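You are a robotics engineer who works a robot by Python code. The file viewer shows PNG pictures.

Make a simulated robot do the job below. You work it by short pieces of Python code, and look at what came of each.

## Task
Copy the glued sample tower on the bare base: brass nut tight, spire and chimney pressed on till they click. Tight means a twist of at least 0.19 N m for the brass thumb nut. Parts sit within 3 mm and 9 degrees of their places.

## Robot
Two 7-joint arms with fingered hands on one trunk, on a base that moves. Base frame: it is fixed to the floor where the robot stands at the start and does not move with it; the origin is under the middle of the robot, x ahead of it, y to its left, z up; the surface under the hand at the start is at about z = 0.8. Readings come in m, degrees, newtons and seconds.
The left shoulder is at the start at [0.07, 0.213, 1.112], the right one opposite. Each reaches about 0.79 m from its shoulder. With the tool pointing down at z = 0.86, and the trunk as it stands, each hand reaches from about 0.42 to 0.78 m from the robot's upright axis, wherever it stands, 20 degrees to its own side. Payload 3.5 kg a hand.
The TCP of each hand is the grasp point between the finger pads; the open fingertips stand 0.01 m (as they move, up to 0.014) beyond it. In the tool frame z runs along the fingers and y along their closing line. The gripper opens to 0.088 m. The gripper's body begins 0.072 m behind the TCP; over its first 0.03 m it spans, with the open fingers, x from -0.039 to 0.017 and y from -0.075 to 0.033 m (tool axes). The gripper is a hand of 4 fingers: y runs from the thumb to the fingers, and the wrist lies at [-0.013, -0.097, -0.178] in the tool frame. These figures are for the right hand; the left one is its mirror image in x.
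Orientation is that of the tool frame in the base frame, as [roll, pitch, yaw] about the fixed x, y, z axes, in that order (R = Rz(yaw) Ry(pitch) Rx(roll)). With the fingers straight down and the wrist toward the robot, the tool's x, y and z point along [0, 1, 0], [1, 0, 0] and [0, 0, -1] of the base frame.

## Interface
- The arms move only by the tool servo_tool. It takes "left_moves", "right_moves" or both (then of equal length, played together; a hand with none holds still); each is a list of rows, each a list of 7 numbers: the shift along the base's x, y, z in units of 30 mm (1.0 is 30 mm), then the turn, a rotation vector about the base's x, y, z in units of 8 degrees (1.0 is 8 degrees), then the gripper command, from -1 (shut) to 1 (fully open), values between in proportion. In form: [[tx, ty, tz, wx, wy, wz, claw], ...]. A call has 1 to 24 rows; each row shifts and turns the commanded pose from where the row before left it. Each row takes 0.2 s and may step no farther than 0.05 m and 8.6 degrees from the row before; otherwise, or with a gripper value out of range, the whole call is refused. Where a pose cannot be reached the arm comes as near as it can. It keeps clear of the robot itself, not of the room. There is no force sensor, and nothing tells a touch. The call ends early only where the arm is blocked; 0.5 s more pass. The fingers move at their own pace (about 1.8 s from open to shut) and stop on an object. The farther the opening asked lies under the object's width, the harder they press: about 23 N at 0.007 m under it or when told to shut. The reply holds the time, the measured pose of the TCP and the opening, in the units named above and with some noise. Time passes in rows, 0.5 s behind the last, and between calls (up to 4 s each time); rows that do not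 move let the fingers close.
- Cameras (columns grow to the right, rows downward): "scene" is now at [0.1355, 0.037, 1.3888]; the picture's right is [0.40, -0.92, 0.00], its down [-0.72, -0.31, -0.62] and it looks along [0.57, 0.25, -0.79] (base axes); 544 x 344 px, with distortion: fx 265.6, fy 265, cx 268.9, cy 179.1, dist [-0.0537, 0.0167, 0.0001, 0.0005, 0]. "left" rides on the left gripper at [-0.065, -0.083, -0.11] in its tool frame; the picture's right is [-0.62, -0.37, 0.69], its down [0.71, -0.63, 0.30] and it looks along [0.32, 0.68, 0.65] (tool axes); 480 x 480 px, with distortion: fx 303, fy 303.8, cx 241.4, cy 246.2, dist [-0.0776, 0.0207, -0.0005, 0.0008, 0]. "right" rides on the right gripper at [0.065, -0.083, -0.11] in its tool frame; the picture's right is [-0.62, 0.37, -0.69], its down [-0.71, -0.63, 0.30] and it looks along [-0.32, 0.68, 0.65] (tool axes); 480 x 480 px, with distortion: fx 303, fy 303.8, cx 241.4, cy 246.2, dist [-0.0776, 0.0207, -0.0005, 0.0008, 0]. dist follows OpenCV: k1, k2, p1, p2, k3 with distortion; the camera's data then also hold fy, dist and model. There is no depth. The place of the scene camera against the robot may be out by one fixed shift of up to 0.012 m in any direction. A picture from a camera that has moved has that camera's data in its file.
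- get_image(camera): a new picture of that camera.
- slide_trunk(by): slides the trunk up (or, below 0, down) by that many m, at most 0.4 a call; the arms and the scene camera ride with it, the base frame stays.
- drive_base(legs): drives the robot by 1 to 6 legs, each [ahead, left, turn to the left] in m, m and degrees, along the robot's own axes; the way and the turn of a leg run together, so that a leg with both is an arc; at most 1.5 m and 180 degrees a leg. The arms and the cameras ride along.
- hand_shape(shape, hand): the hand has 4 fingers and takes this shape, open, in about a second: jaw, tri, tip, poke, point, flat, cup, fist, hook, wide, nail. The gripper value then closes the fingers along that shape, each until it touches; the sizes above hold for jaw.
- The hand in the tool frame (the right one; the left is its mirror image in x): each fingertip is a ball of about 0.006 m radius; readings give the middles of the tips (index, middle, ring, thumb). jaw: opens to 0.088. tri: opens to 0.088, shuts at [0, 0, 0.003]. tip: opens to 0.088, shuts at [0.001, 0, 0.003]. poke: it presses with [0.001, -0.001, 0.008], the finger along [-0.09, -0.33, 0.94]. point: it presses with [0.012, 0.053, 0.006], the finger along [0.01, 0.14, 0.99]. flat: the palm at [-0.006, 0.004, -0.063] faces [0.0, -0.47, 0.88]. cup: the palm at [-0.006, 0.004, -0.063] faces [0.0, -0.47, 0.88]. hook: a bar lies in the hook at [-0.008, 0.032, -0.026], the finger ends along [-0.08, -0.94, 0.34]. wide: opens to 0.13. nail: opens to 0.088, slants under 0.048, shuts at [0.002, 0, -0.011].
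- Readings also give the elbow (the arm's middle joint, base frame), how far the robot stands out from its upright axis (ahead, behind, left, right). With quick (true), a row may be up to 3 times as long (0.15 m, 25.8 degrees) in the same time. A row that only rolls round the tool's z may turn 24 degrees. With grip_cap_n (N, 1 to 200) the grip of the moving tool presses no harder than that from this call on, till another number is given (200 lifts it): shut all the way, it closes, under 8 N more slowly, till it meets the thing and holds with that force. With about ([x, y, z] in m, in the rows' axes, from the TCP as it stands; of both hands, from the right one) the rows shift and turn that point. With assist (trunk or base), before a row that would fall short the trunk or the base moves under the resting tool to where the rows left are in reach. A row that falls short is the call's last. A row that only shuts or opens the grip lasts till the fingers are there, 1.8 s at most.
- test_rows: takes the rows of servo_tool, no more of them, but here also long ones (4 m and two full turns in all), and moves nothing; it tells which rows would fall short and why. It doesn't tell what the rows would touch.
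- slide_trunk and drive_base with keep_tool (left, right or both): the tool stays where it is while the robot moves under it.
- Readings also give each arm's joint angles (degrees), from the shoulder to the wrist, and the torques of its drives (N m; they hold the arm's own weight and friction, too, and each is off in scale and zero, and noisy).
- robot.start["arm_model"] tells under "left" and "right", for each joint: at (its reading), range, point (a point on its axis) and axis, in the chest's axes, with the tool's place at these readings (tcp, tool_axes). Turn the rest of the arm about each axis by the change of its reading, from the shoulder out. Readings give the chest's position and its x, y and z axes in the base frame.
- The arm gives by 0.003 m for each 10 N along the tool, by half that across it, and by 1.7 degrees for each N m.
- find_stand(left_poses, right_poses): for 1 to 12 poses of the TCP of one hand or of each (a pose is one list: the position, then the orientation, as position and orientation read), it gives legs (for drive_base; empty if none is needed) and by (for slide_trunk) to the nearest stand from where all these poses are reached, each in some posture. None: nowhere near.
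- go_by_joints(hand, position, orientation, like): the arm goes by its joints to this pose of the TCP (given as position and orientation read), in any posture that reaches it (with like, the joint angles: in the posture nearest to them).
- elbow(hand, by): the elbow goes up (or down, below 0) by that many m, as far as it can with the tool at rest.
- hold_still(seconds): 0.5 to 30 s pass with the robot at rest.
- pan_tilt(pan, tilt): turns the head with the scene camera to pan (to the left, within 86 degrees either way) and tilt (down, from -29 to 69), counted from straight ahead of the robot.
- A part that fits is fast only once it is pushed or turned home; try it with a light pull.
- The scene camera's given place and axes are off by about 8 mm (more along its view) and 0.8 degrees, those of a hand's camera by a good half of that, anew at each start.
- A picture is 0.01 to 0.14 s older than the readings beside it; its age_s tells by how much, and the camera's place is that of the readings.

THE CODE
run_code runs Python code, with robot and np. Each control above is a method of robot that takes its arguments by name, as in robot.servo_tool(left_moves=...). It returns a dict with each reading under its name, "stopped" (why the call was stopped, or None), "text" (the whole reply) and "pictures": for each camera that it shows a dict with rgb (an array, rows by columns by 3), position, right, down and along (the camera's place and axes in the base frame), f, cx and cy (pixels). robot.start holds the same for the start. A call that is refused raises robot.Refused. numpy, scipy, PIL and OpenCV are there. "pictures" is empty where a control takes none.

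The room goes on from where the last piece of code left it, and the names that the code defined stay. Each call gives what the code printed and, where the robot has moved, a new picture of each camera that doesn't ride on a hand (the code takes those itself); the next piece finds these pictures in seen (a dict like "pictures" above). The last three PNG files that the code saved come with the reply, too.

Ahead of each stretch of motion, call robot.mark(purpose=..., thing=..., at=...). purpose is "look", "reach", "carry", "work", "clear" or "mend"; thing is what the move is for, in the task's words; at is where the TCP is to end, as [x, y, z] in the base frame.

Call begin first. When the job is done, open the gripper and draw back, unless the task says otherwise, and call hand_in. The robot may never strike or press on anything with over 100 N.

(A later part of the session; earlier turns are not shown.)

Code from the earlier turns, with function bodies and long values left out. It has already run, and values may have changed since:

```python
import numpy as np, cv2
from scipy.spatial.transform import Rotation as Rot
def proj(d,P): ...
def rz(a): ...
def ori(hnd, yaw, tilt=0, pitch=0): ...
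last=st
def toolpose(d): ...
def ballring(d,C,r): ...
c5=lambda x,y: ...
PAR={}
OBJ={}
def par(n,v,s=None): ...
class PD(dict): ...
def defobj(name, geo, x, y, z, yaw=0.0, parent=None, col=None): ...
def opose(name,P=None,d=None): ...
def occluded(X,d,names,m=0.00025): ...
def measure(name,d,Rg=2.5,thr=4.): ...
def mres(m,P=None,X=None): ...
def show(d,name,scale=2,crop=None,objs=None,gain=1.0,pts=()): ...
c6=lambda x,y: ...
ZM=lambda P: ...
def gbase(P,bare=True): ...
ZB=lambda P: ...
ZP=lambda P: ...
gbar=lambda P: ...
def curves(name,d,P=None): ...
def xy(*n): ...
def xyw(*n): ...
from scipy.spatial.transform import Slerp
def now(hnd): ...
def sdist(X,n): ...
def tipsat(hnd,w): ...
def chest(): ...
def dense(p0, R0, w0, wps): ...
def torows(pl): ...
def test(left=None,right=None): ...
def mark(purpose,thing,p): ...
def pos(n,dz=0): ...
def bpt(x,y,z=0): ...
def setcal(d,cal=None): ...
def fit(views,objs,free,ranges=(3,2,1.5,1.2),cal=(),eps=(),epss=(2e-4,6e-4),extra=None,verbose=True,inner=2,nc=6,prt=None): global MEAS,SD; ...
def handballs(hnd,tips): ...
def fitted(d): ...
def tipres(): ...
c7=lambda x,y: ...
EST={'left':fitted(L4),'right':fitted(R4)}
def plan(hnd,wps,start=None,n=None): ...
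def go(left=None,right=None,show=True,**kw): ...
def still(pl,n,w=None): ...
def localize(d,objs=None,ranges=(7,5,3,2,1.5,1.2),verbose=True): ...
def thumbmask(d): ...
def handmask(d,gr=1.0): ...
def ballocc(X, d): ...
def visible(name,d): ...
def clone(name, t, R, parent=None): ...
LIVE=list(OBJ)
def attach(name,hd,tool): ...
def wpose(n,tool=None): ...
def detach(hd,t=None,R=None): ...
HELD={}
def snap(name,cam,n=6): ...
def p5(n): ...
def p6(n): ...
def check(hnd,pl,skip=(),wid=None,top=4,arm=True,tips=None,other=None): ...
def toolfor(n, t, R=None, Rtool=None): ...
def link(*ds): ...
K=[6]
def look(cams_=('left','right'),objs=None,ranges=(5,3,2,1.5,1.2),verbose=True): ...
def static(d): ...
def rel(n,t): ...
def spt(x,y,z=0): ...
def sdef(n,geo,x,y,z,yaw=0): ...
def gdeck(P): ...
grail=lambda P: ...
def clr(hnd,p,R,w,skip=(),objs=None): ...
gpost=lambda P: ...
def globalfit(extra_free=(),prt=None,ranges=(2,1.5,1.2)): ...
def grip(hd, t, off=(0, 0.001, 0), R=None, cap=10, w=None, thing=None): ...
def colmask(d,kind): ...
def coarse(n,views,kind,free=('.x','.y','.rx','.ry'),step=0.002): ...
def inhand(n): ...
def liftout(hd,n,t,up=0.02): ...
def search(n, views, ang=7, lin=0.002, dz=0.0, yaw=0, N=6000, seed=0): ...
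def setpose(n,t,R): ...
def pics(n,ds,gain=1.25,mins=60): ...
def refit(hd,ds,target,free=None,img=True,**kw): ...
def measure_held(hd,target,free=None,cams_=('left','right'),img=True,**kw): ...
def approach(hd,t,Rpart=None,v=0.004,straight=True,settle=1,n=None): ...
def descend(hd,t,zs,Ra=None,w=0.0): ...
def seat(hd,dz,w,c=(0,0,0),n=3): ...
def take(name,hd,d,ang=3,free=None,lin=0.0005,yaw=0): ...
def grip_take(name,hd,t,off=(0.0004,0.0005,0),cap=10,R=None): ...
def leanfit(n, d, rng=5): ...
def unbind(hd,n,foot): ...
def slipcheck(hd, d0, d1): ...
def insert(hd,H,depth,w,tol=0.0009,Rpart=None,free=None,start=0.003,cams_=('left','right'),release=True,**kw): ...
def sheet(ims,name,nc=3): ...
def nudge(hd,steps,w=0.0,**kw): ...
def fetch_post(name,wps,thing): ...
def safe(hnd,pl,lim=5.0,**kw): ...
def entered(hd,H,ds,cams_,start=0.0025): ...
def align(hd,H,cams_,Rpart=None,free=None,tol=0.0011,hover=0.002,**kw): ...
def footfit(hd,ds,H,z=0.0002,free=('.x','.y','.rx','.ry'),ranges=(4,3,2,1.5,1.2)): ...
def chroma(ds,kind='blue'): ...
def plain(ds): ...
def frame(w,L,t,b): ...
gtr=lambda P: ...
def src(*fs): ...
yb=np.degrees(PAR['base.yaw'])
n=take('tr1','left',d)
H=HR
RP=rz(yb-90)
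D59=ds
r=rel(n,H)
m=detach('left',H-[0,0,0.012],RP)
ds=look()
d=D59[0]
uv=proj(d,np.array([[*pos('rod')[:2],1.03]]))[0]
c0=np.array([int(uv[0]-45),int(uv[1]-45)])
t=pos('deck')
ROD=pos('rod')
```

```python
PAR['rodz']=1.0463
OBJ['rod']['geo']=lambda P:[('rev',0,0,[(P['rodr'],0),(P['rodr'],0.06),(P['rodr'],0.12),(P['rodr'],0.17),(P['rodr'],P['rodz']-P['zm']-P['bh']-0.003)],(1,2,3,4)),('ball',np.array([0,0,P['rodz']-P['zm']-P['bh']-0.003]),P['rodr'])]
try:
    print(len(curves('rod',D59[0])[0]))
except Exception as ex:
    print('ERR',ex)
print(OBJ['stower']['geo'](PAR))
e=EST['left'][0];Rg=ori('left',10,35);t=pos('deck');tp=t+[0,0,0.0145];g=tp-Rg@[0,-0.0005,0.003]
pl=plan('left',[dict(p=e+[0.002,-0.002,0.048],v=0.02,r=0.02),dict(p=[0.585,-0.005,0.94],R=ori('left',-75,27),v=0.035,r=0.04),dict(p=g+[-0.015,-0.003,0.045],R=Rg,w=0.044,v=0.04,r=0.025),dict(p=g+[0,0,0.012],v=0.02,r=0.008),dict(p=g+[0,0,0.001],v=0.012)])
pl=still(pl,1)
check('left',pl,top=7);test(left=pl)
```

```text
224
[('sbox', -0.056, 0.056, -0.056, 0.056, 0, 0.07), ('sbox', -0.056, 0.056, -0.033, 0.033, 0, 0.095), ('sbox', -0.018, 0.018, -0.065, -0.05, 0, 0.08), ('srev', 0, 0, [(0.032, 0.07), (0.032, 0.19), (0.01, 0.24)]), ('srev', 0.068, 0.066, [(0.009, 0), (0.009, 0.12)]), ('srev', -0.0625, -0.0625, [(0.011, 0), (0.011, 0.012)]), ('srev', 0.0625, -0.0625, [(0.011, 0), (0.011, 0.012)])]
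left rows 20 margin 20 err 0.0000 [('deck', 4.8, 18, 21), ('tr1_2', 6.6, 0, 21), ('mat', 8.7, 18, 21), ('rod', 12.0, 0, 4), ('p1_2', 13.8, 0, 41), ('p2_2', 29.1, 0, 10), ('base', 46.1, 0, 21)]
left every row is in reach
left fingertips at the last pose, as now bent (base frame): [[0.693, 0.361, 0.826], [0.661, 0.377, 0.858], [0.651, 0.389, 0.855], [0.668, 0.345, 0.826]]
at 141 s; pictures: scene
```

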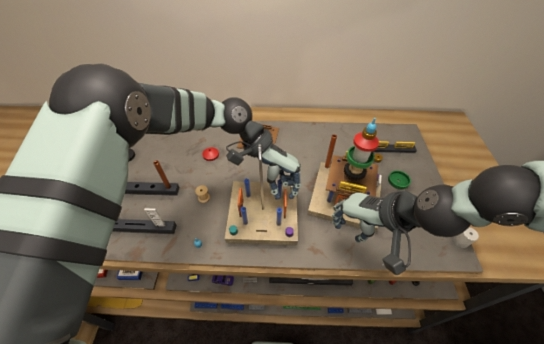

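```python
pl=plan('left',[dict(p=e+[0.002,-0.002,0.048],v=0.02,r=0.02),dict(p=[0.585,-0.005,0.94],R=ori('left',-75,27),v=0.035,r=0.04),dict(p=g+[-0.015,-0.003,0.045],R=Rg,w=0.042,v=0.04,r=0.025),dict(p=g+[0,0,0.014],v=0.02,r=0.008),dict(p=g+[0,0,0.003],v=0.012)])
pl=still(pl,1);mark('reach','deck',g)
go(left=pl)
d,=look(('left',),objs=[o for o in LIVE if o!='deck' and not OBJ[o]['parent']])
print(opose('deck')[0]);fit([d],['deck'],['deck.x','deck.y','deck.yaw'],ranges=(5,3,2,1.5,1.2));show(d,'a.png',2,gain=1.2)
tp=pos('deck')+[0,0,0.0145];print(EST['left'][1].T@(tp-EST['left'][0])*1e3,last['left_fingertips'])
```

```text
t 145.2 left at [0.765  0.0687 0.8315] err mm [-0.27  0.6  -0.45] deg [-0.11  0.1   0.  ] w 0.0415 q [96.4, 2.8, 17.8, 44.6, -8.0, -9.5, 18.7]
L64 med 0.12 n 11 eps [-0.2 -0.5 -0.   0.3 -0.1 -0.2] sd [1.15 0.57 1.2  1.89 1.99 1.52]
    left fit-plan mm [ 0.13  0.6  -0.03] deg [-0.12  0.09  0.01]
[0.7651 0.0663 0.8119]
med|r| L64:0.38/550
deck.x=765.36(0.02)  deck.y=65.28(0.03)  deck.yaw=-8.97(0.03)
[ 0.4088 -0.5939  6.351 ] [[0.0003, 0.0271, 0.0031], [0.0081, -0.0032, -0.0391], [0.0202, -0.0061, -0.0474], [0.0003, -0.0274, 0.0023]]
at 145 s; pictures: scene, a.png
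```

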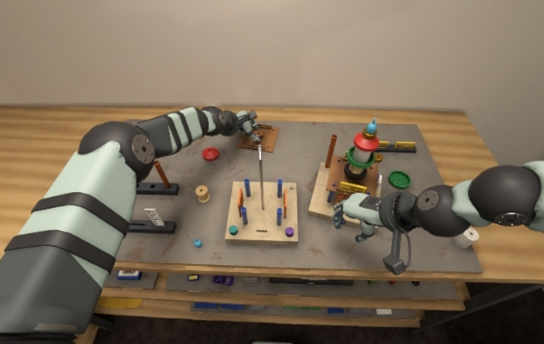

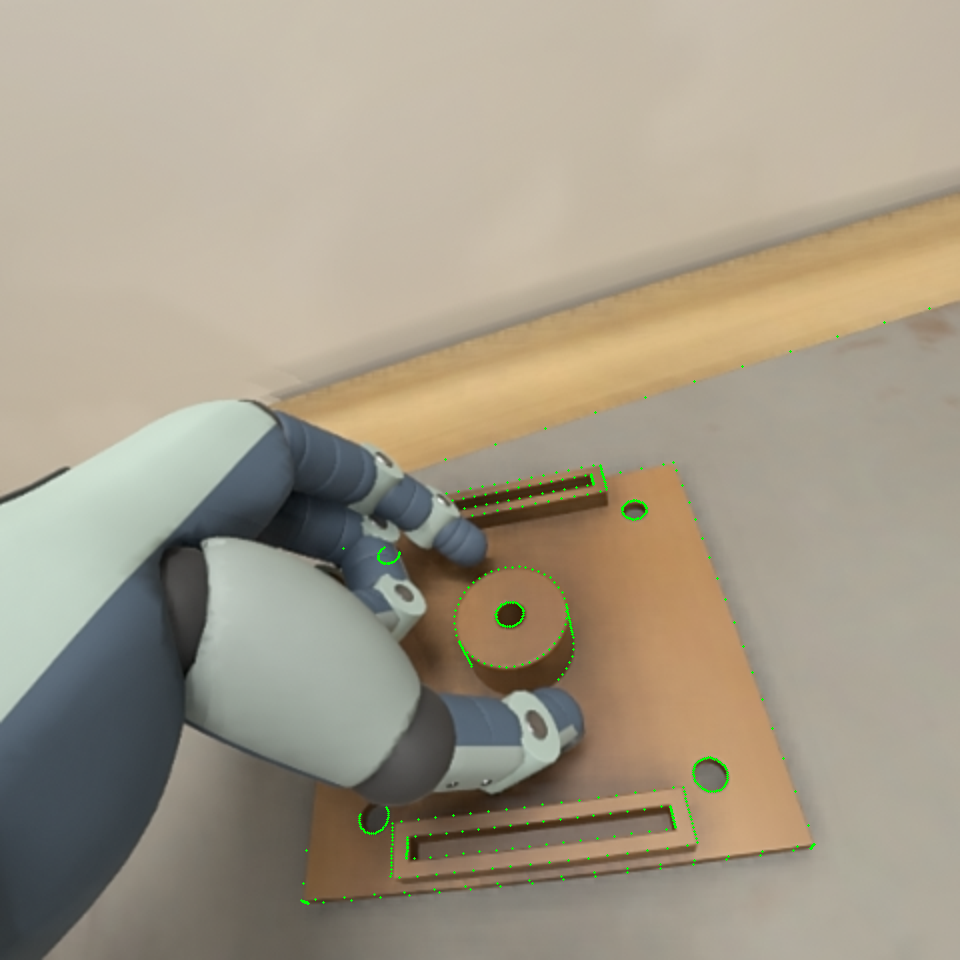

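```python
D64=d
d['epss']=(0.003,0.004)
fit([d,D59[0]],['deck'],['deck.x','deck.y','deck.yaw','ds','hubr','hubh','hr','dhr','dro','dsw','dsl','dsh','dsi','dsil','dt'],ranges=(2,1.5,1.2,1.2),eps=[d['name']])
EST['left']=fitted(d);d['tool']['left']=EST['left']
tp=pos('deck')+[0,0,0.0145];print(EST['left'][1].T@(tp-EST['left'][0])*1e3, EST['left'][0]-now('left')[0])
show(d,'a.png',4,(140,220,420,460),gain=1.2);show(d,'b.png',6,(180,380,370,460),objs=[],gain=1.4)
```

```text
med|r| L64:0.15/556 L59:0.15/386
deck.x=765.08(0.12)  deck.y=66.14(0.10)  deck.yaw=-8.90(0.10)  ds=53.82(0.05)  hubr=13.75(0.03)  hubh=19.71(0.17)  hr=3.54(0.05)  dhr=3.62(0.03)  dro=46.94(0.04)  dsw=5.38(0.02)  dsl=30.69(0.05)  dsh=10.79(0.16)  dsi=2.44(0.02)  dsil=27.44(0.05)  dt=3.79(0.16)
L64 [-1.22 -0.78 -0.75 -2.56  0.91 -1.4 ]
[ 0.7576 -0.376   6.9144] [-0.0001  0.0009  0.0011]
at 145 s; pictures: a.png, b.png
```

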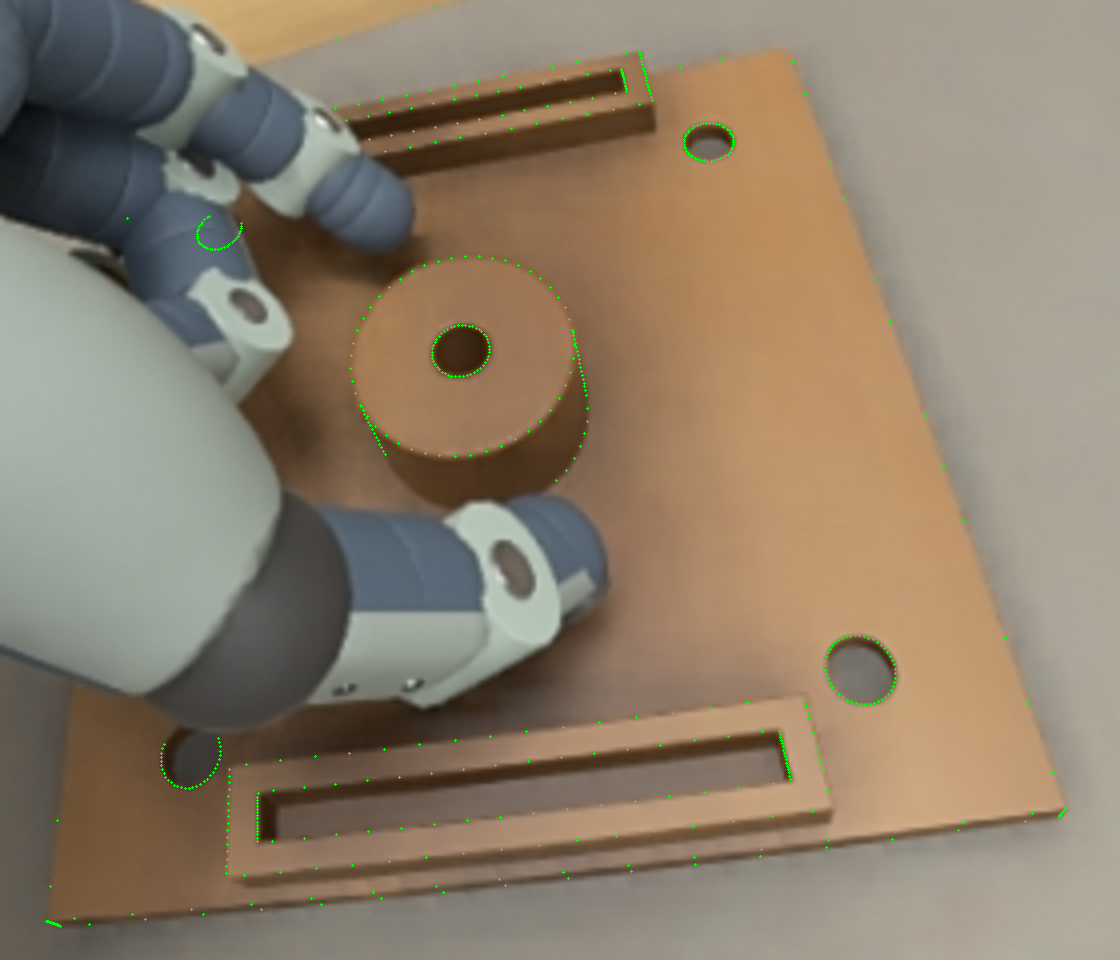

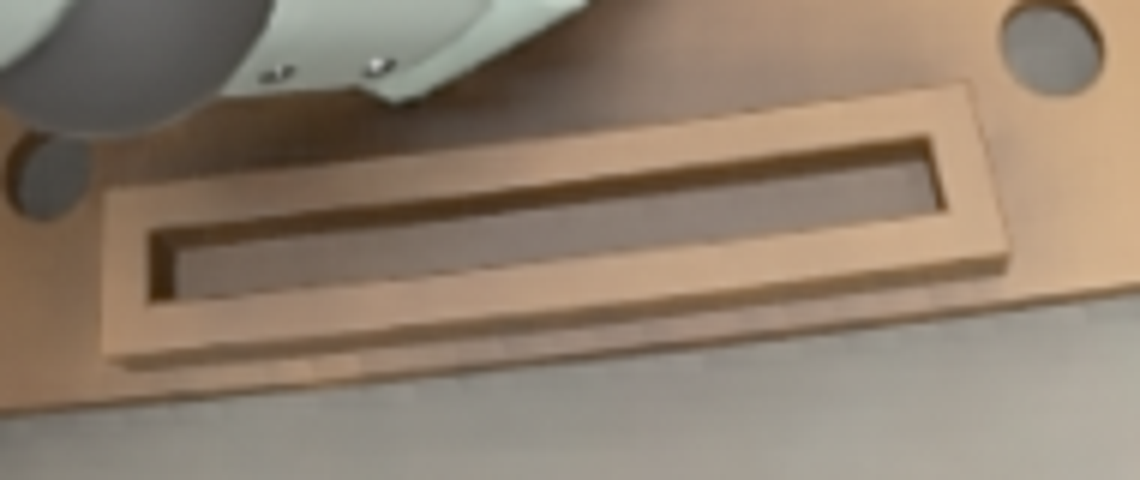

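```python
grip('left',tp,off=(0.0003,-0.0002,0.0034),cap=8)
K[0]+=1;d=snap('L%d'%K[0],'left',n=5);d['epss']=(0.003,0.004)
fit([d],['deck'],[],ranges=(4,3,2,1.5,1.2,1.2),eps=[d['name']]);e=fitted(d);print((e[0]-EST['left'][0])*1e3);EST['left']=e;d['tool']['left']=e
n=attach('deck','left',e);d['objs']=[o for o in d['objs'] if o!='deck']+[n];d.pop('maskh',None)
tp=opose(n)[0]+opose(n)[1]@[0,0,0.0145];print('hub point in tool',tp*1e3);show(d,'a.png',4,(140,220,420,460),gain=1.2);dg=d
print(last['left_joint torques'])
```

```text
t 147.0 left at [0.7638 0.0664 0.8279] err mm [-1.19 -1.5  -1.51] deg [ 0.12 -0.18 -0.06] w 0.0237 q [96.0, 2.5, 17.8, 44.3, -7.9, -9.2, 18.7]
[[0.0001, 0.0172, 0.0029], [0.0079, -0.0029, -0.0415], [0.0209, -0.0062, -0.0476], [-0.0005, -0.0189, 0.0024]]
med|r| L65:0.16/538

L65 [-1.28 -1.19 -0.1   0.23  1.55  1.93]
[-0.1796 -0.7973 -0.3987]
hub point in tool [0.6819 0.1092 2.6403]
[25.97, -0.33, 1.69, -4.02, -0.39, 0.47, -0.02]
at 147 s; pictures: scene, a.png
```

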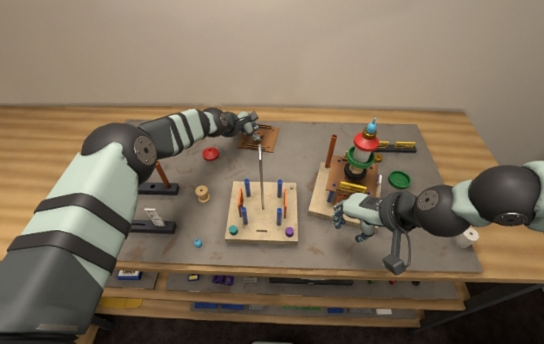

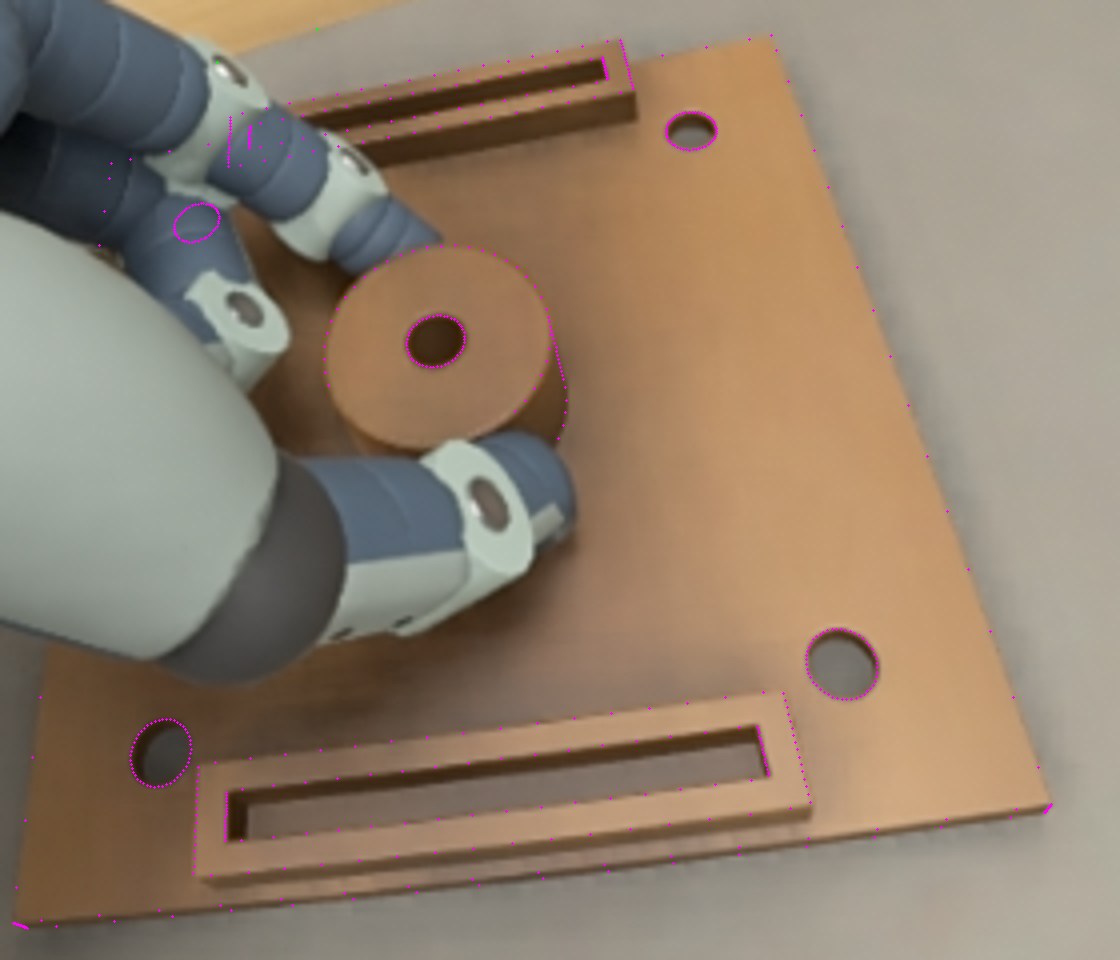

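```python
RD_=rz(yb-90);TOP=np.array([ROD[0],ROD[1],PAR['rodz']])
a,Ra=toolfor(n,TOP+[0,0,0.008],R=RD_);mark('carry','deck',a-[0,0,0.16])
e=EST['left'][0]
pl=plan('left',[dict(p=e+[0,0,0.012],v=0.008,r=0.005),dict(p=e+[-0.006,0,0.04],v=0.016)])
go(left=pl)
K[0]+=1;d=snap('L%d'%K[0],'left',n=5);d['tool']['left']=EST['left']
search(n,[d],ang=5,lin=0.001,dz=0.001,yaw=4);fit([d],[n],p6(n),ranges=(3,2,1.5,1.2));print(wpose(n));show(d,'a.png',4,(140,220,420,460),objs=[n],gain=1.2);print(last['left_fingertips'],last['left_joint torques'])
```

```text
t 148.5 left at [0.7587 0.0647 0.8682] err mm [-0.13 -2.32 -0.77] deg [-0.03  0.02  0.22] w 0.0237 q [104.0, 3.6, 17.8, 53.0, -6.7, -8.3, 19.5]
med|r| L66:0.17/576
deck_1.x=0.11(0.03)  deck_1.y=-0.28(0.03)  deck_1.z=-0.23(0.05)  deck_1.rx=0.81(0.09)  deck_1.ry=-0.16(0.05)  deck_1.yaw=-0.14(0.03)
(array([0.7583, 0.0644, 0.8515]), array([[ 0.9924,  0.1221,  0.0181],
       [-0.1222,  0.9925,  0.0032],
       [-0.0176, -0.0054,  0.9998]]))
[[0.0001, 0.0172, 0.0029], [0.0068, -0.0018, -0.0492], [0.0212, -0.0037, -0.0549], [-0.0004, -0.0185, 0.0019]] [25.65, -0.57, 2.0, -4.03, -0.36, 0.36, 0.01]
at 148 s; pictures: scene, a.png
```

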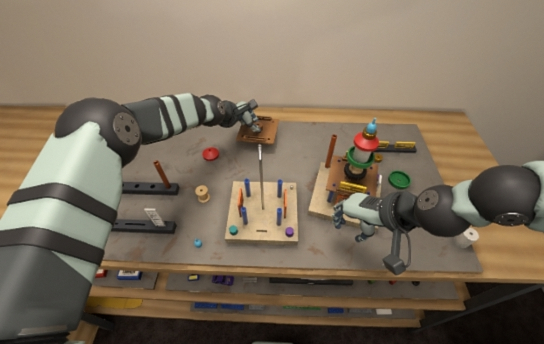

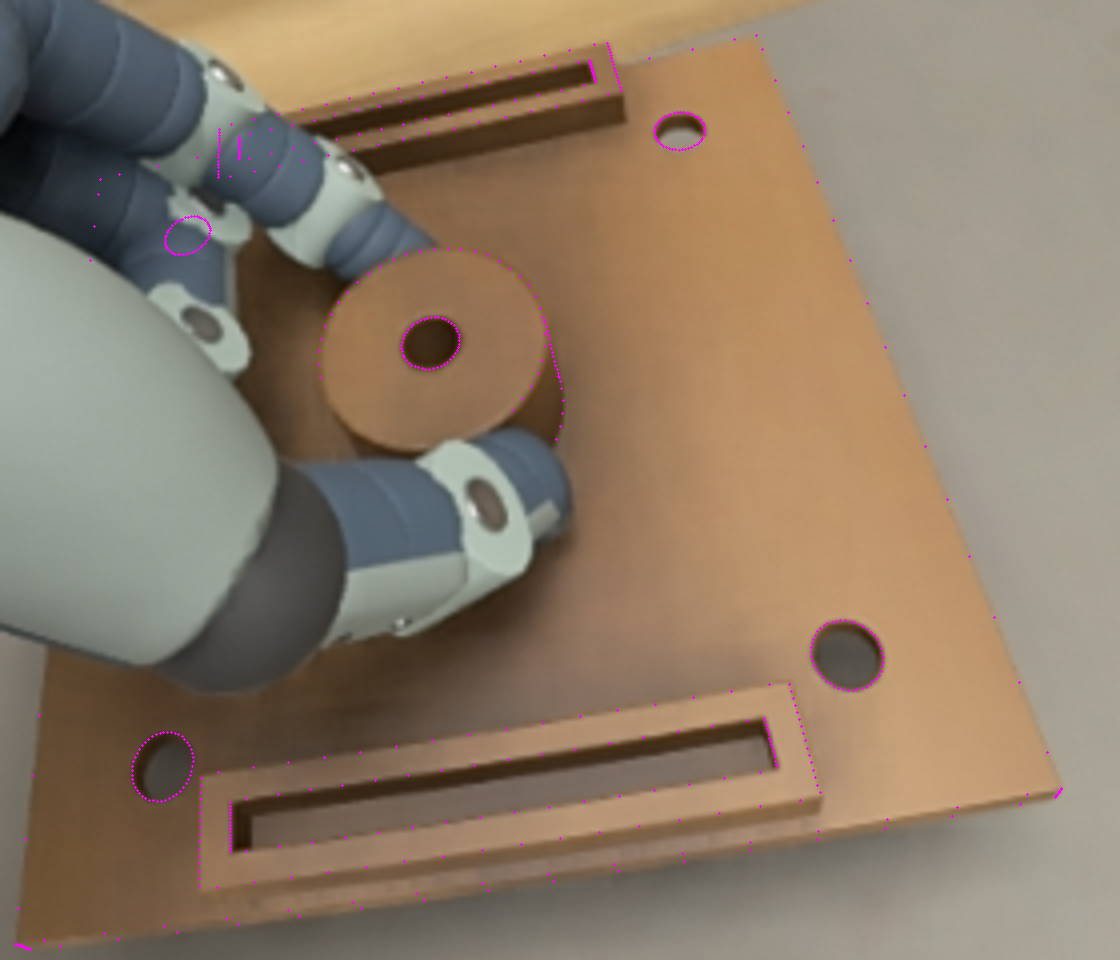

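```python
a,Ra=toolfor(n,TOP+[0,0,0.008],R=RD_)
Rm=Slerp([0,1],Rot.from_matrix([EST['left'][1],Ra]))(0.6).as_matrix()
pl=plan('left',[dict(p=[0.625,0.06,1.085],R=Rm,v=0.04,r=0.045),dict(p=a+[0.012,0.002,0.012],R=Ra,v=0.03,r=0.012,a=7),dict(p=a,v=0.01)])
pl=still(pl,1);safe('left',pl,5,top=5);test(left=pl)
go(left=pl)
ds=look(('left','scene'),objs=[o for o in LIVE if not OBJ[o]['parent']])
search(n,ds,ang=3,lin=0.001,dz=0.001,yaw=4);fit(ds,[n],p6(n),ranges=(3,2,1.5,1.2));rel(n,TOP)
show(ds[0],'a.png',2,gain=1.2);pics(n,ds[1:]+[]) if False else None
uv=proj(ds[1],TOP[None])[0];show(ds[1],'b.png',6,(uv[0]-70,uv[1]-50,uv[0]+70,uv[1]+90),gain=1.2)
```

```text
left rows 15 margin 29 err 0.0000 [('rod', 17.4, 13, 'part'), ('mat', 55.3, 0, 21), ('cone', 79.8, 1, 'part'), ('p3_4', 103.3, 3, 'part'), ('base', 104.8, 1, 'part')]
left every row is in reach
left fingertips at the last pose, as now bent (base frame): [[0.458, 0.211, 1.068], [0.472, 0.249, 1.107], [0.482, 0.259, 1.103], [0.436, 0.238, 1.069]]
t 151.6 left at [0.5002 0.0364 1.0688] err mm [-0.78 -0.56 -2.97] deg [0.23 0.14 0.32] w 0.0208 q [130.3, 15.9, 23.3, 74.8, -50.9, -62.9, -8.0]
L67 med 0.41 n 669 eps [ 0.2 -0.1 -0.4 -0.1 -0.6  2. ] sd [0.35 0.37 0.19 0.67 0.79 0.83]
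    left fit-plan mm [-0.92 -0.29 -2.66] deg [0.24 0.04 0.27]
S67 med 0.21 n 3401 eps [-0.2 -0.6 -0.5 -1.   0.2 -0.1] sd [0.25 0.41 0.17 0.61 0.36 0.22]
med|r| L67:0.24/602 S67:0.26/592
deck_1.x=0.12(0.02)  deck_1.y=0.71(0.02)  deck_1.z=-0.27(0.04)  deck_1.rx=-0.92(0.07)  deck_1.ry=-0.37(0.05)  deck_1.yaw=0.11(0.03)
deck_1 rel mm [ 1.62 -0.61  5.64] tilt [-0.87  1.57] yaw -90.25
at 152 s; pictures: scene, a.png, b.png
```

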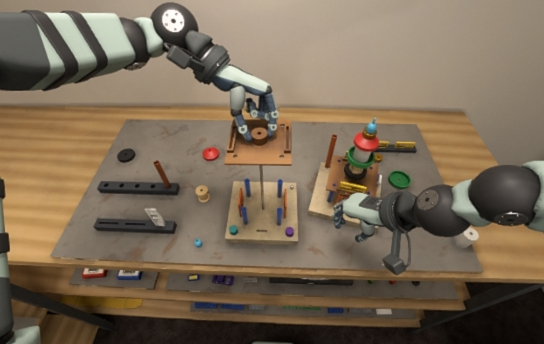

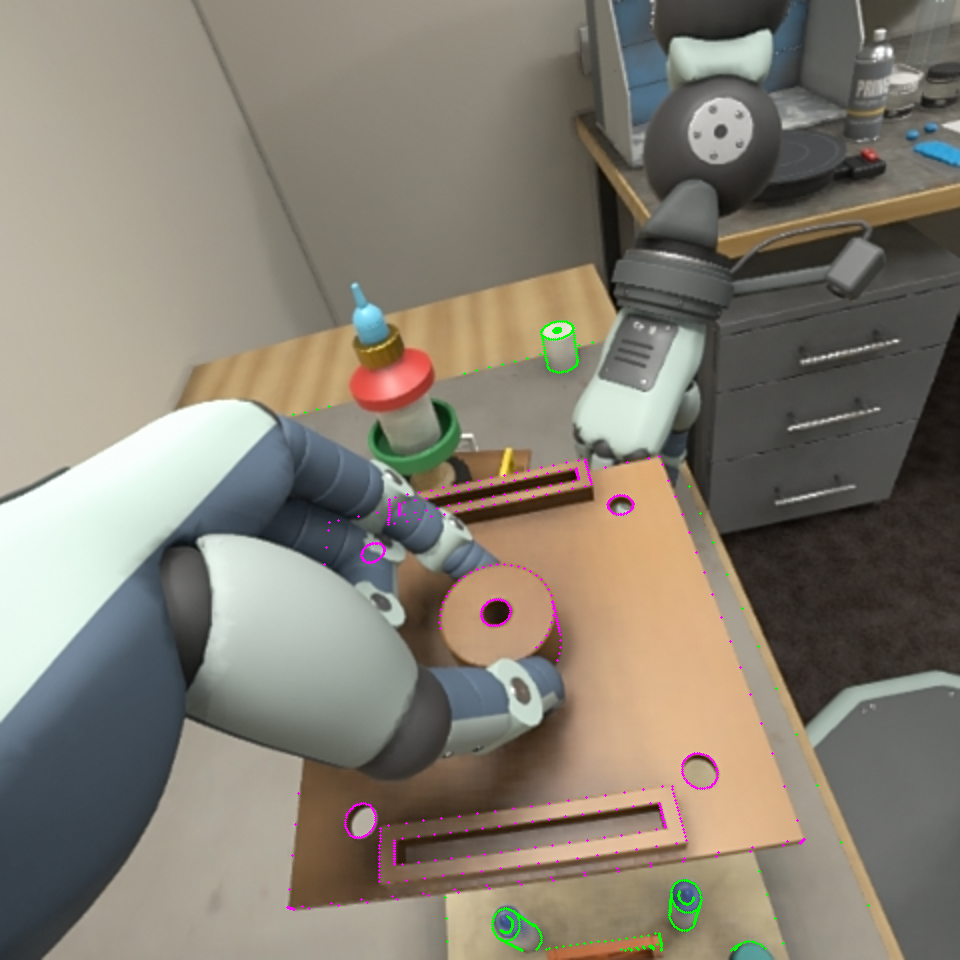

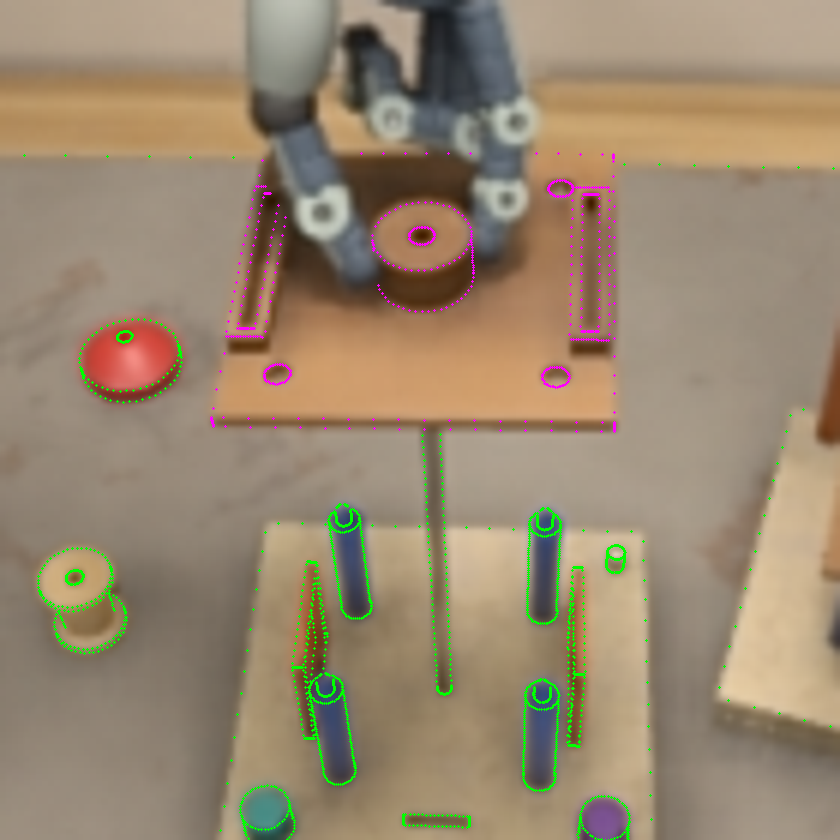

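```python
def joint(hd,ds,target,yaw=True,ranges=(2,1.5,1.2,1.2),skip=(),verbose=False):
    n=HELD[hd];t,R=wpose(n);m=clone(n,t,R);sv=[d['objs'] for d in ds]
    for d in ds:
        d['objs']=[x for x in d['objs'] if x!=n]+[m]
        if d['cam']==hd: d['inhand']=(m,)
    objs=[o for o in ds[0]['objs'] if not OBJ[o]['parent'] and o!='stower' and o not in skip]
    fit(ds,objs,p6(m) if yaw else p5(m),ranges=ranges,eps=[d['name'] for d in ds],verbose=False)
    print('med',' '.join('%s:%.2f/%.2f'%(d['name'],np.median(np.abs(np.concatenate([x['r'] for x in MEAS if x['d'] is d and x['o']!=m]+[np.zeros(1)]))),np.median(np.abs(np.concatenate([x['r'] for x in MEAS if x['d'] is d and x['o']==m]+[np.zeros(1)])))) for d in ds),'sd',np.round([SD[('p',k)]*1e3 for k in p5(m)[:3]],2))
    t,R=opose(m)
    for d,s in zip(ds,sv):
        d['objs']=s
        if d['cam']!='scene':
            e=fitted(d)
            if d['cam']==hd: print('   hand moved by fit',np.round((e[0]-EST[hd][0])*1e3,2))
            EST[d['cam']]=e
    for d in ds:
        for h in EST: d['tool'][h]=EST[h]
    p,Rt=EST[hd];setpose(n,Rt.T@(t-p),Rt.T@R);OBJ.pop(m);return rel(n,target)
r=joint('left',ds,TOP);print(opose(n)[0]*1e3,last['left_fingertips'])
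show(ds[0],'a.png',4,(200,380,480,480),gain=1.2)
uv=proj(ds[1],TOP[None])[0];show(ds[1],'b.png',9,(uv[0]-45,uv[1]-35,uv[0]+45,uv[1]+45),gain=1.2)
```

```text
med L67:0.42/0.22 S67:0.21/0.21 sd [0.08 0.17 0.22]
   hand moved by fit [ 0.08 -0.02  0.26]
deck_1 rel mm [ 1.7  -0.66  5.83] tilt [-0.96  1.61] yaw -90.24
[ 9.6915  0.2508 14.3135] [[0.0001, 0.0172, 0.0029], [0.0068, -0.0018, -0.0492], [0.0211, -0.0029, -0.0548], [0.0012, -0.0178, 0.0029]]
at 152 s; pictures: a.png, b.png
```

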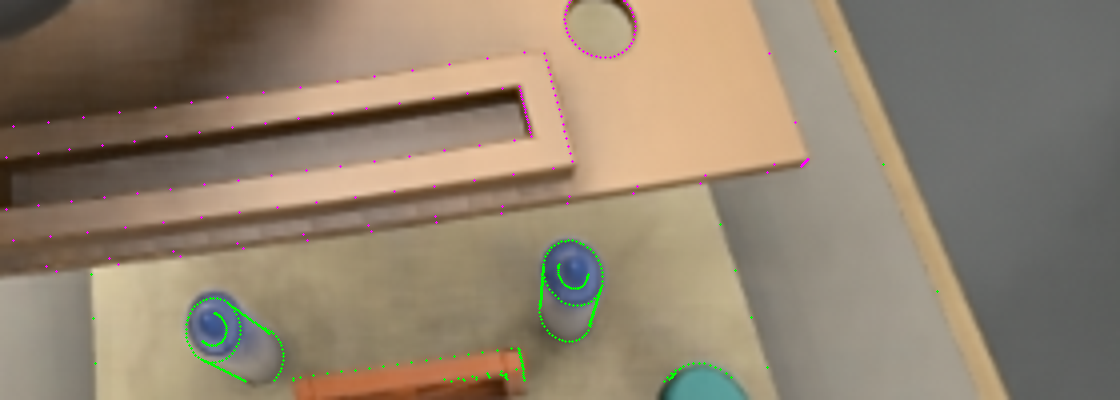

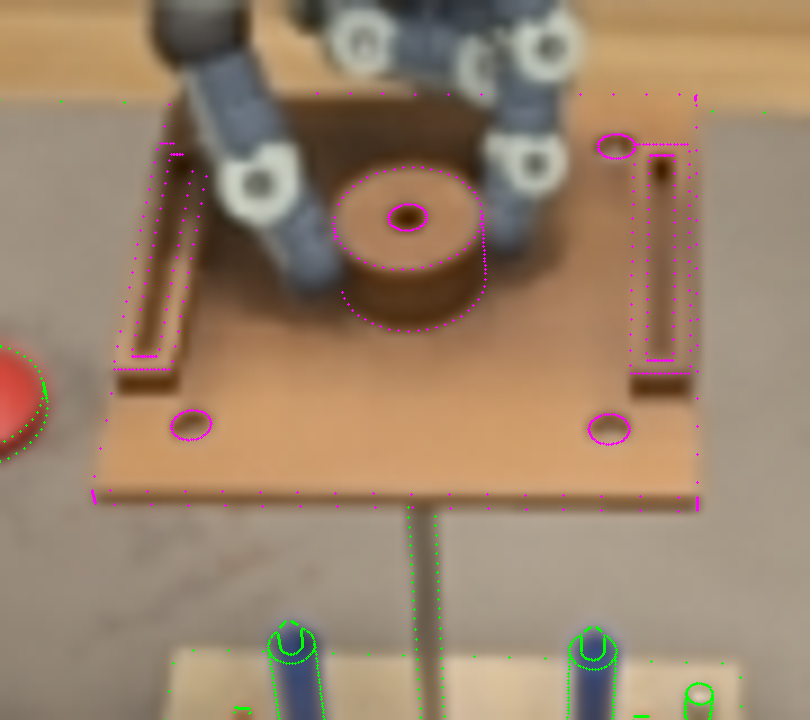

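```python
def look2(hd,target,cams_=None,yaw=True,ang=2,lin=0.001,img=True,skip=()):
    n=HELD[hd];ds=look(cams_ or (hd,'scene'),objs=[o for o in LIVE if not OBJ[o]['parent'] and o!='stower' and o not in skip],verbose=False)
    if ang: search(n,ds,ang=ang,lin=lin,dz=lin,yaw=ang if yaw else 0,N=3000)
    r=joint(hd,ds,target,yaw,skip=skip);t,R=opose(n);print('in hand',np.round(t*1e3,2),np.round(np.degrees(R[:2,2]),2),'tips',np.round(np.array(last[hd+'_fingertips'])[[0,3]]*1e3,1).tolist(),'tq',last[hd+'_joint torques'])
    if img: pics(n,ds)
    return ds,r
a1,Ra=toolfor(n,TOP+[0,0,0.002],R=RD_);a2=a1-[0,0,0.0035]
p,R=EST['left'];go(left=[(p,R,0.),(a1+[0,0,0.001],Ra,0.),(a1,Ra,0.),(a2,Ra,0.),(a2,Ra,0.)])
ds,r=look2('left',TOP)
```

```text
t 152.5 left at [0.4998 0.0366 1.0623] err mm [ 1.05 -0.24  0.26] deg [-0.17  0.26  0.09] w 0.0208 q [130.3, 15.3, 22.7, 75.1, -50.2, -63.0, -7.5]
med L68:0.37/0.22 S68:0.21/0.21 sd [0.08 0.16 0.21]
   hand moved by fit [ 0.07 -0.24  0.84]
deck_1 rel mm [-0.1  -0.22  0.04] tilt [-0.    0.09] yaw -89.69
in hand [ 9.71  0.27 14.3 ] [-33.33  -1.2 ] tips [[0.1, 17.2, 2.9], [1.2, -17.8, 2.9]] tq [21.51, -0.53, 3.1, -3.12, -0.54, 0.33, -0.03]
at 153 s; pictures: scene, a.png, b.png
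```

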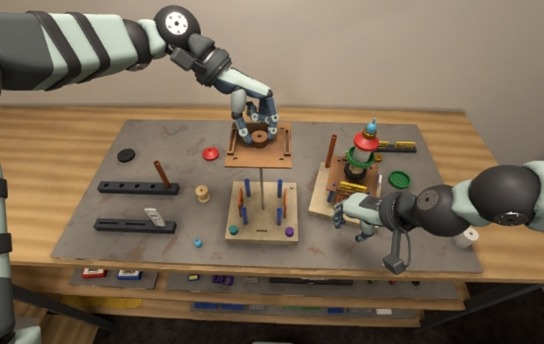

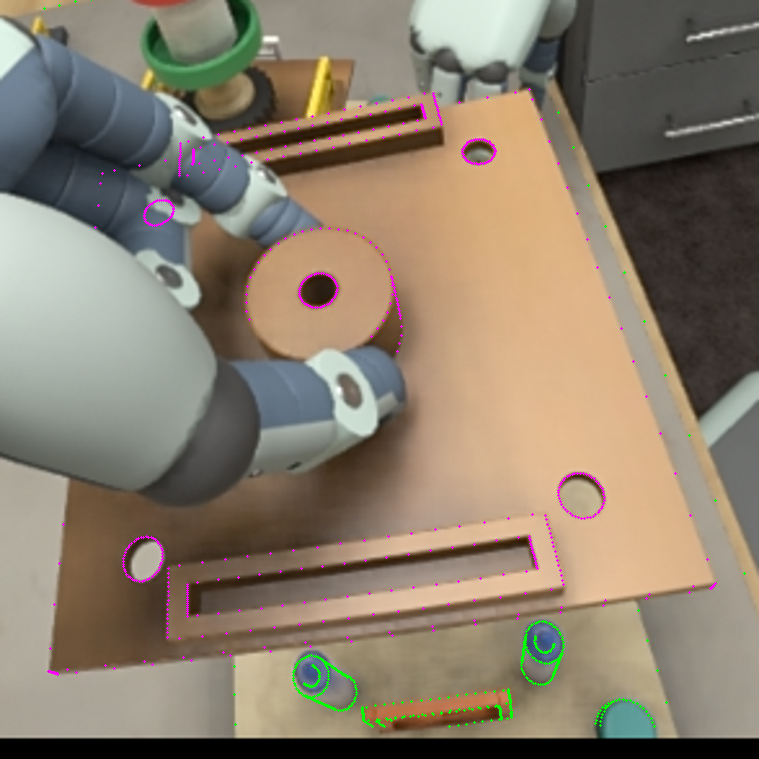

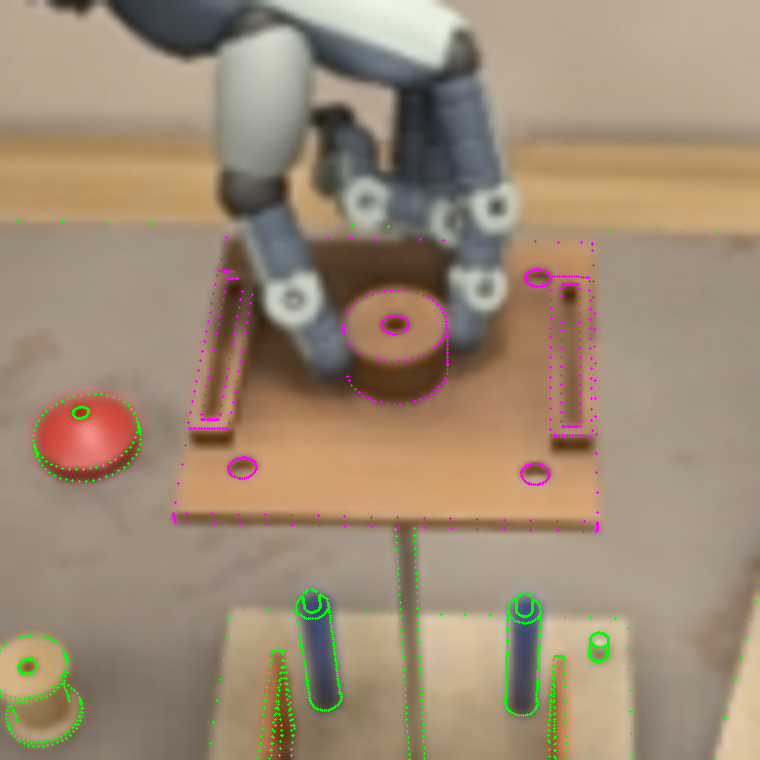

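```python
nudge('left',[(0.1,0.2,-1.5),(0,0,-2),(0,0,-2.2),(0,0,-2.3)])
ds,r=look2('left',TOP)
```

```text
t 153.6 left at [0.4991 0.0357 1.0562] err mm [ 0.36 -1.12  0.59] deg [-0.13  0.02  0.08] w 0.0214 q [130.2, 14.9, 21.7, 75.9, -50.3, -61.9, -8.6]
med L69:0.34/0.21 S69:0.21/0.18 sd [0.07 0.16 0.21]
   hand moved by fit [ 0.11 -0.09  0.49]
deck_1 rel mm [-0.97 -0.49 -7.24] tilt [-0.08  0.06] yaw -89.84
in hand [ 9.32  0.39 14.27] [-33.41  -1.13] tips [[-0.6, 17.1, 2.6], [0.0, -18.2, 3.7]] tq [21.28, -0.3, 3.01, -3.09, -0.56, 0.25, -0.03]
at 154 s; pictures: scene, a.png, b.png
```

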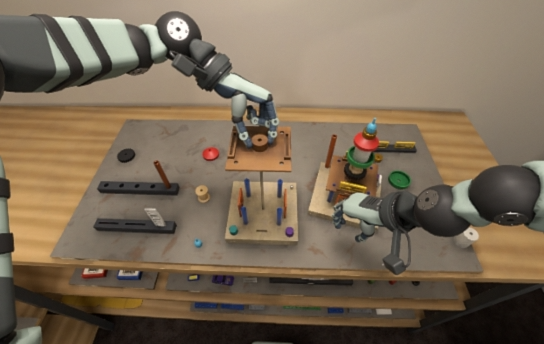

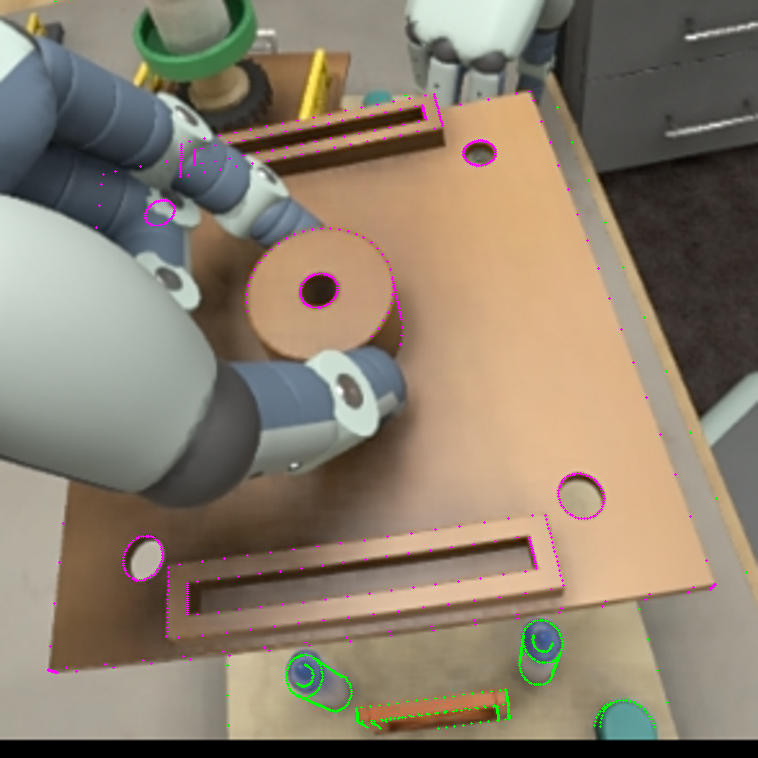

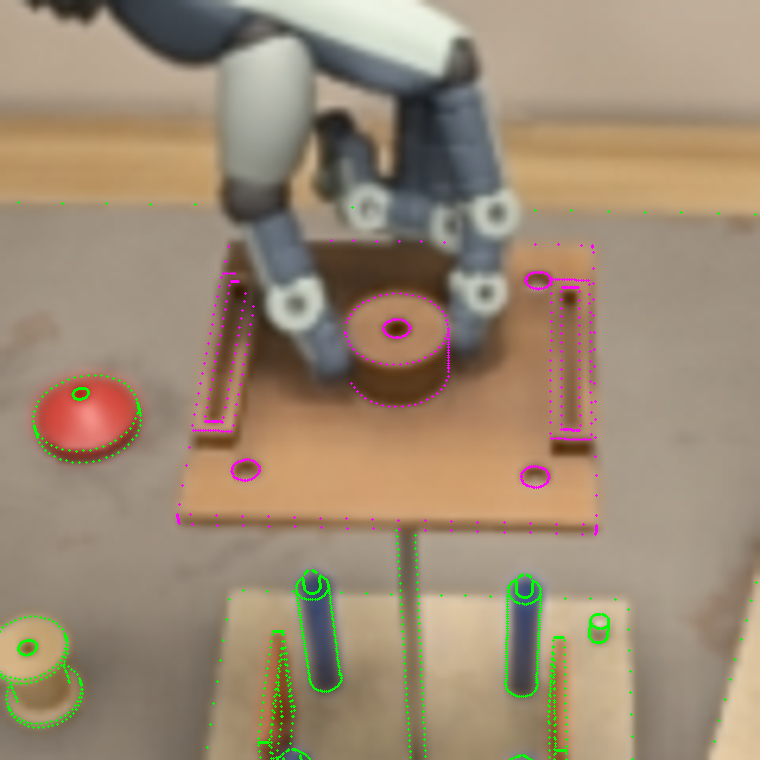

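```python
nudge('left',[(0.5,0.3,-3),(0.1,0,-6),(0,0,-8),(0,0,-8),(0,0,-5)])
ds,r=look2('left',TOP,('left','scene','right'))
```

```text
t 155.0 left at [0.4987 0.0369 1.0247] err mm [ 0.08  0.06 -1.41] deg [-0.13  0.09  0.02] w 0.0215 q [128.0, 13.6, 18.7, 77.0, -50.4, -58.6, -12.3]
med L70:0.37/0.22 S70:0.20/0.23 R70:0.21/0.14 sd [0.06 0.09 0.07]
   hand moved by fit [0.35 0.   0.4 ]
deck_1 rel mm [ -0.62   0.43 -37.94] tilt [1.5  0.18] yaw -89.29
in hand [ 8.56  0.48 14.49] [-32.11  -0.73] tips [[-0.6, 17.1, 2.6], [0.0, -18.2, 3.7]] tq [21.58, -0.74, 2.39, -3.05, -0.44, 0.16, -0.07]
at 155 s; pictures: scene, a.png, b.png, c.png
```

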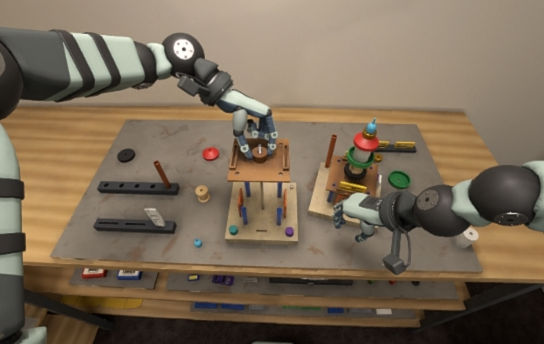

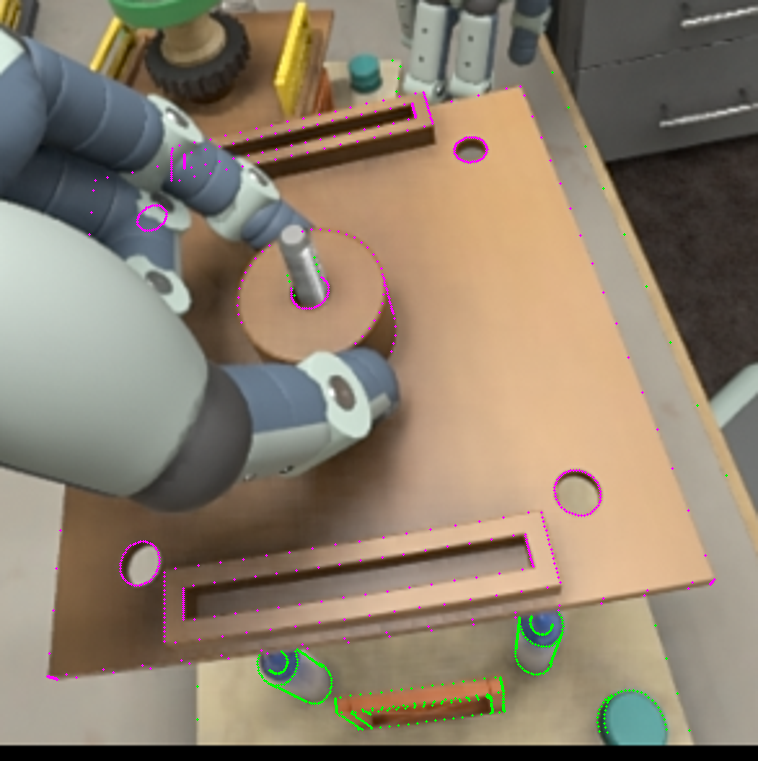

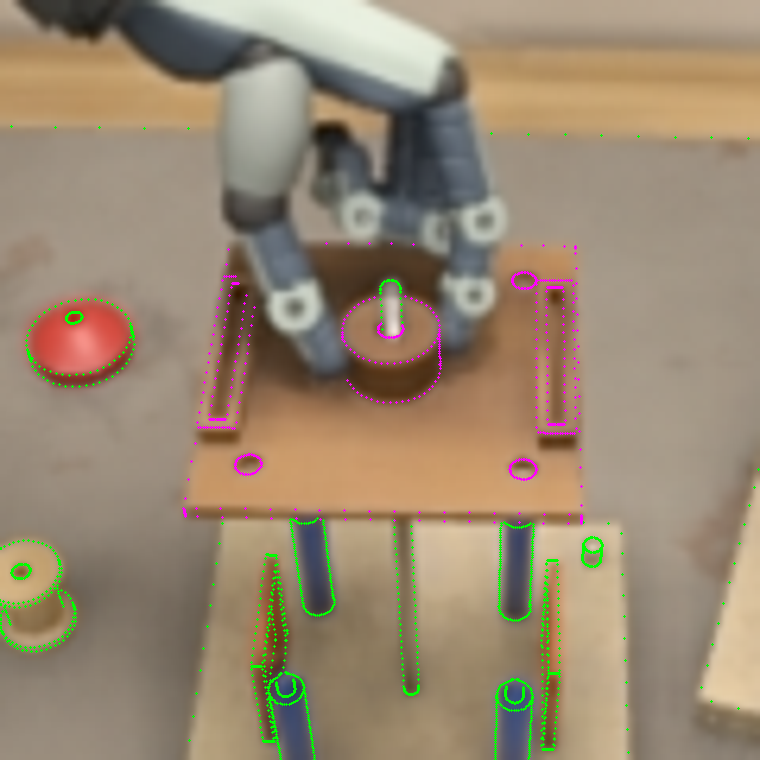

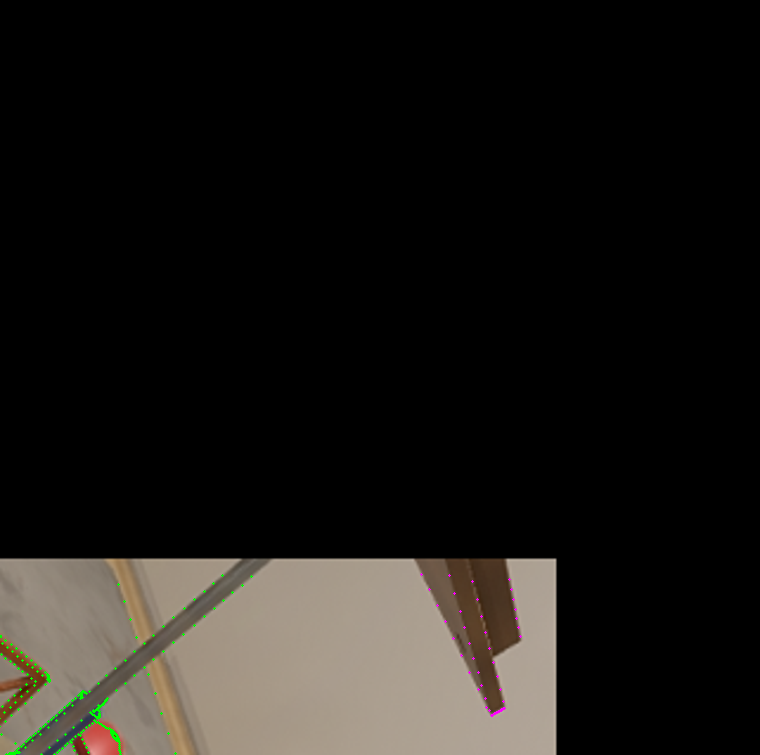

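```python
nudge('left',[(-0.6,-0.3,-4),(-0.1,0,-10),(0,0,-14),(0,0,-14),(0,0,-10),(0,0,-4)])
ds,r=look2('left',TOP,('left','scene','right'),img=False)
pics(n,[ds[0],ds[2]]);show(ds[0],'c.png',1.8,gain=1.2)
```

```text
t 156.7 left at [0.5    0.0367 0.9691] err mm [ 1.66 -0.81 -0.08] deg [-0.09  0.1   0.02] w 0.0216 q [123.1, 11.1, 14.7, 78.0, -49.9, -53.0, -18.5]
med L71:0.31/0.23 S71:0.20/0.25 R71:0.22/0.20 sd [0.04 0.03 0.04]
   hand moved by fit [-0.02  0.09  0.12]
deck_1 rel mm [  0.66  -0.02 -93.51] tilt [ 0.12 -0.35] yaw -89.25
in hand [ 8.85  0.45 14.19] [-33.39  -0.61] tips [[-0.6, 17.1, 2.6], [0.0, -18.2, 3.7]] tq [22.16, -0.85, 2.99, -3.42, -0.56, 0.18, 0.03]
at 157 s; pictures: scene, a.png, b.png, c.png
```

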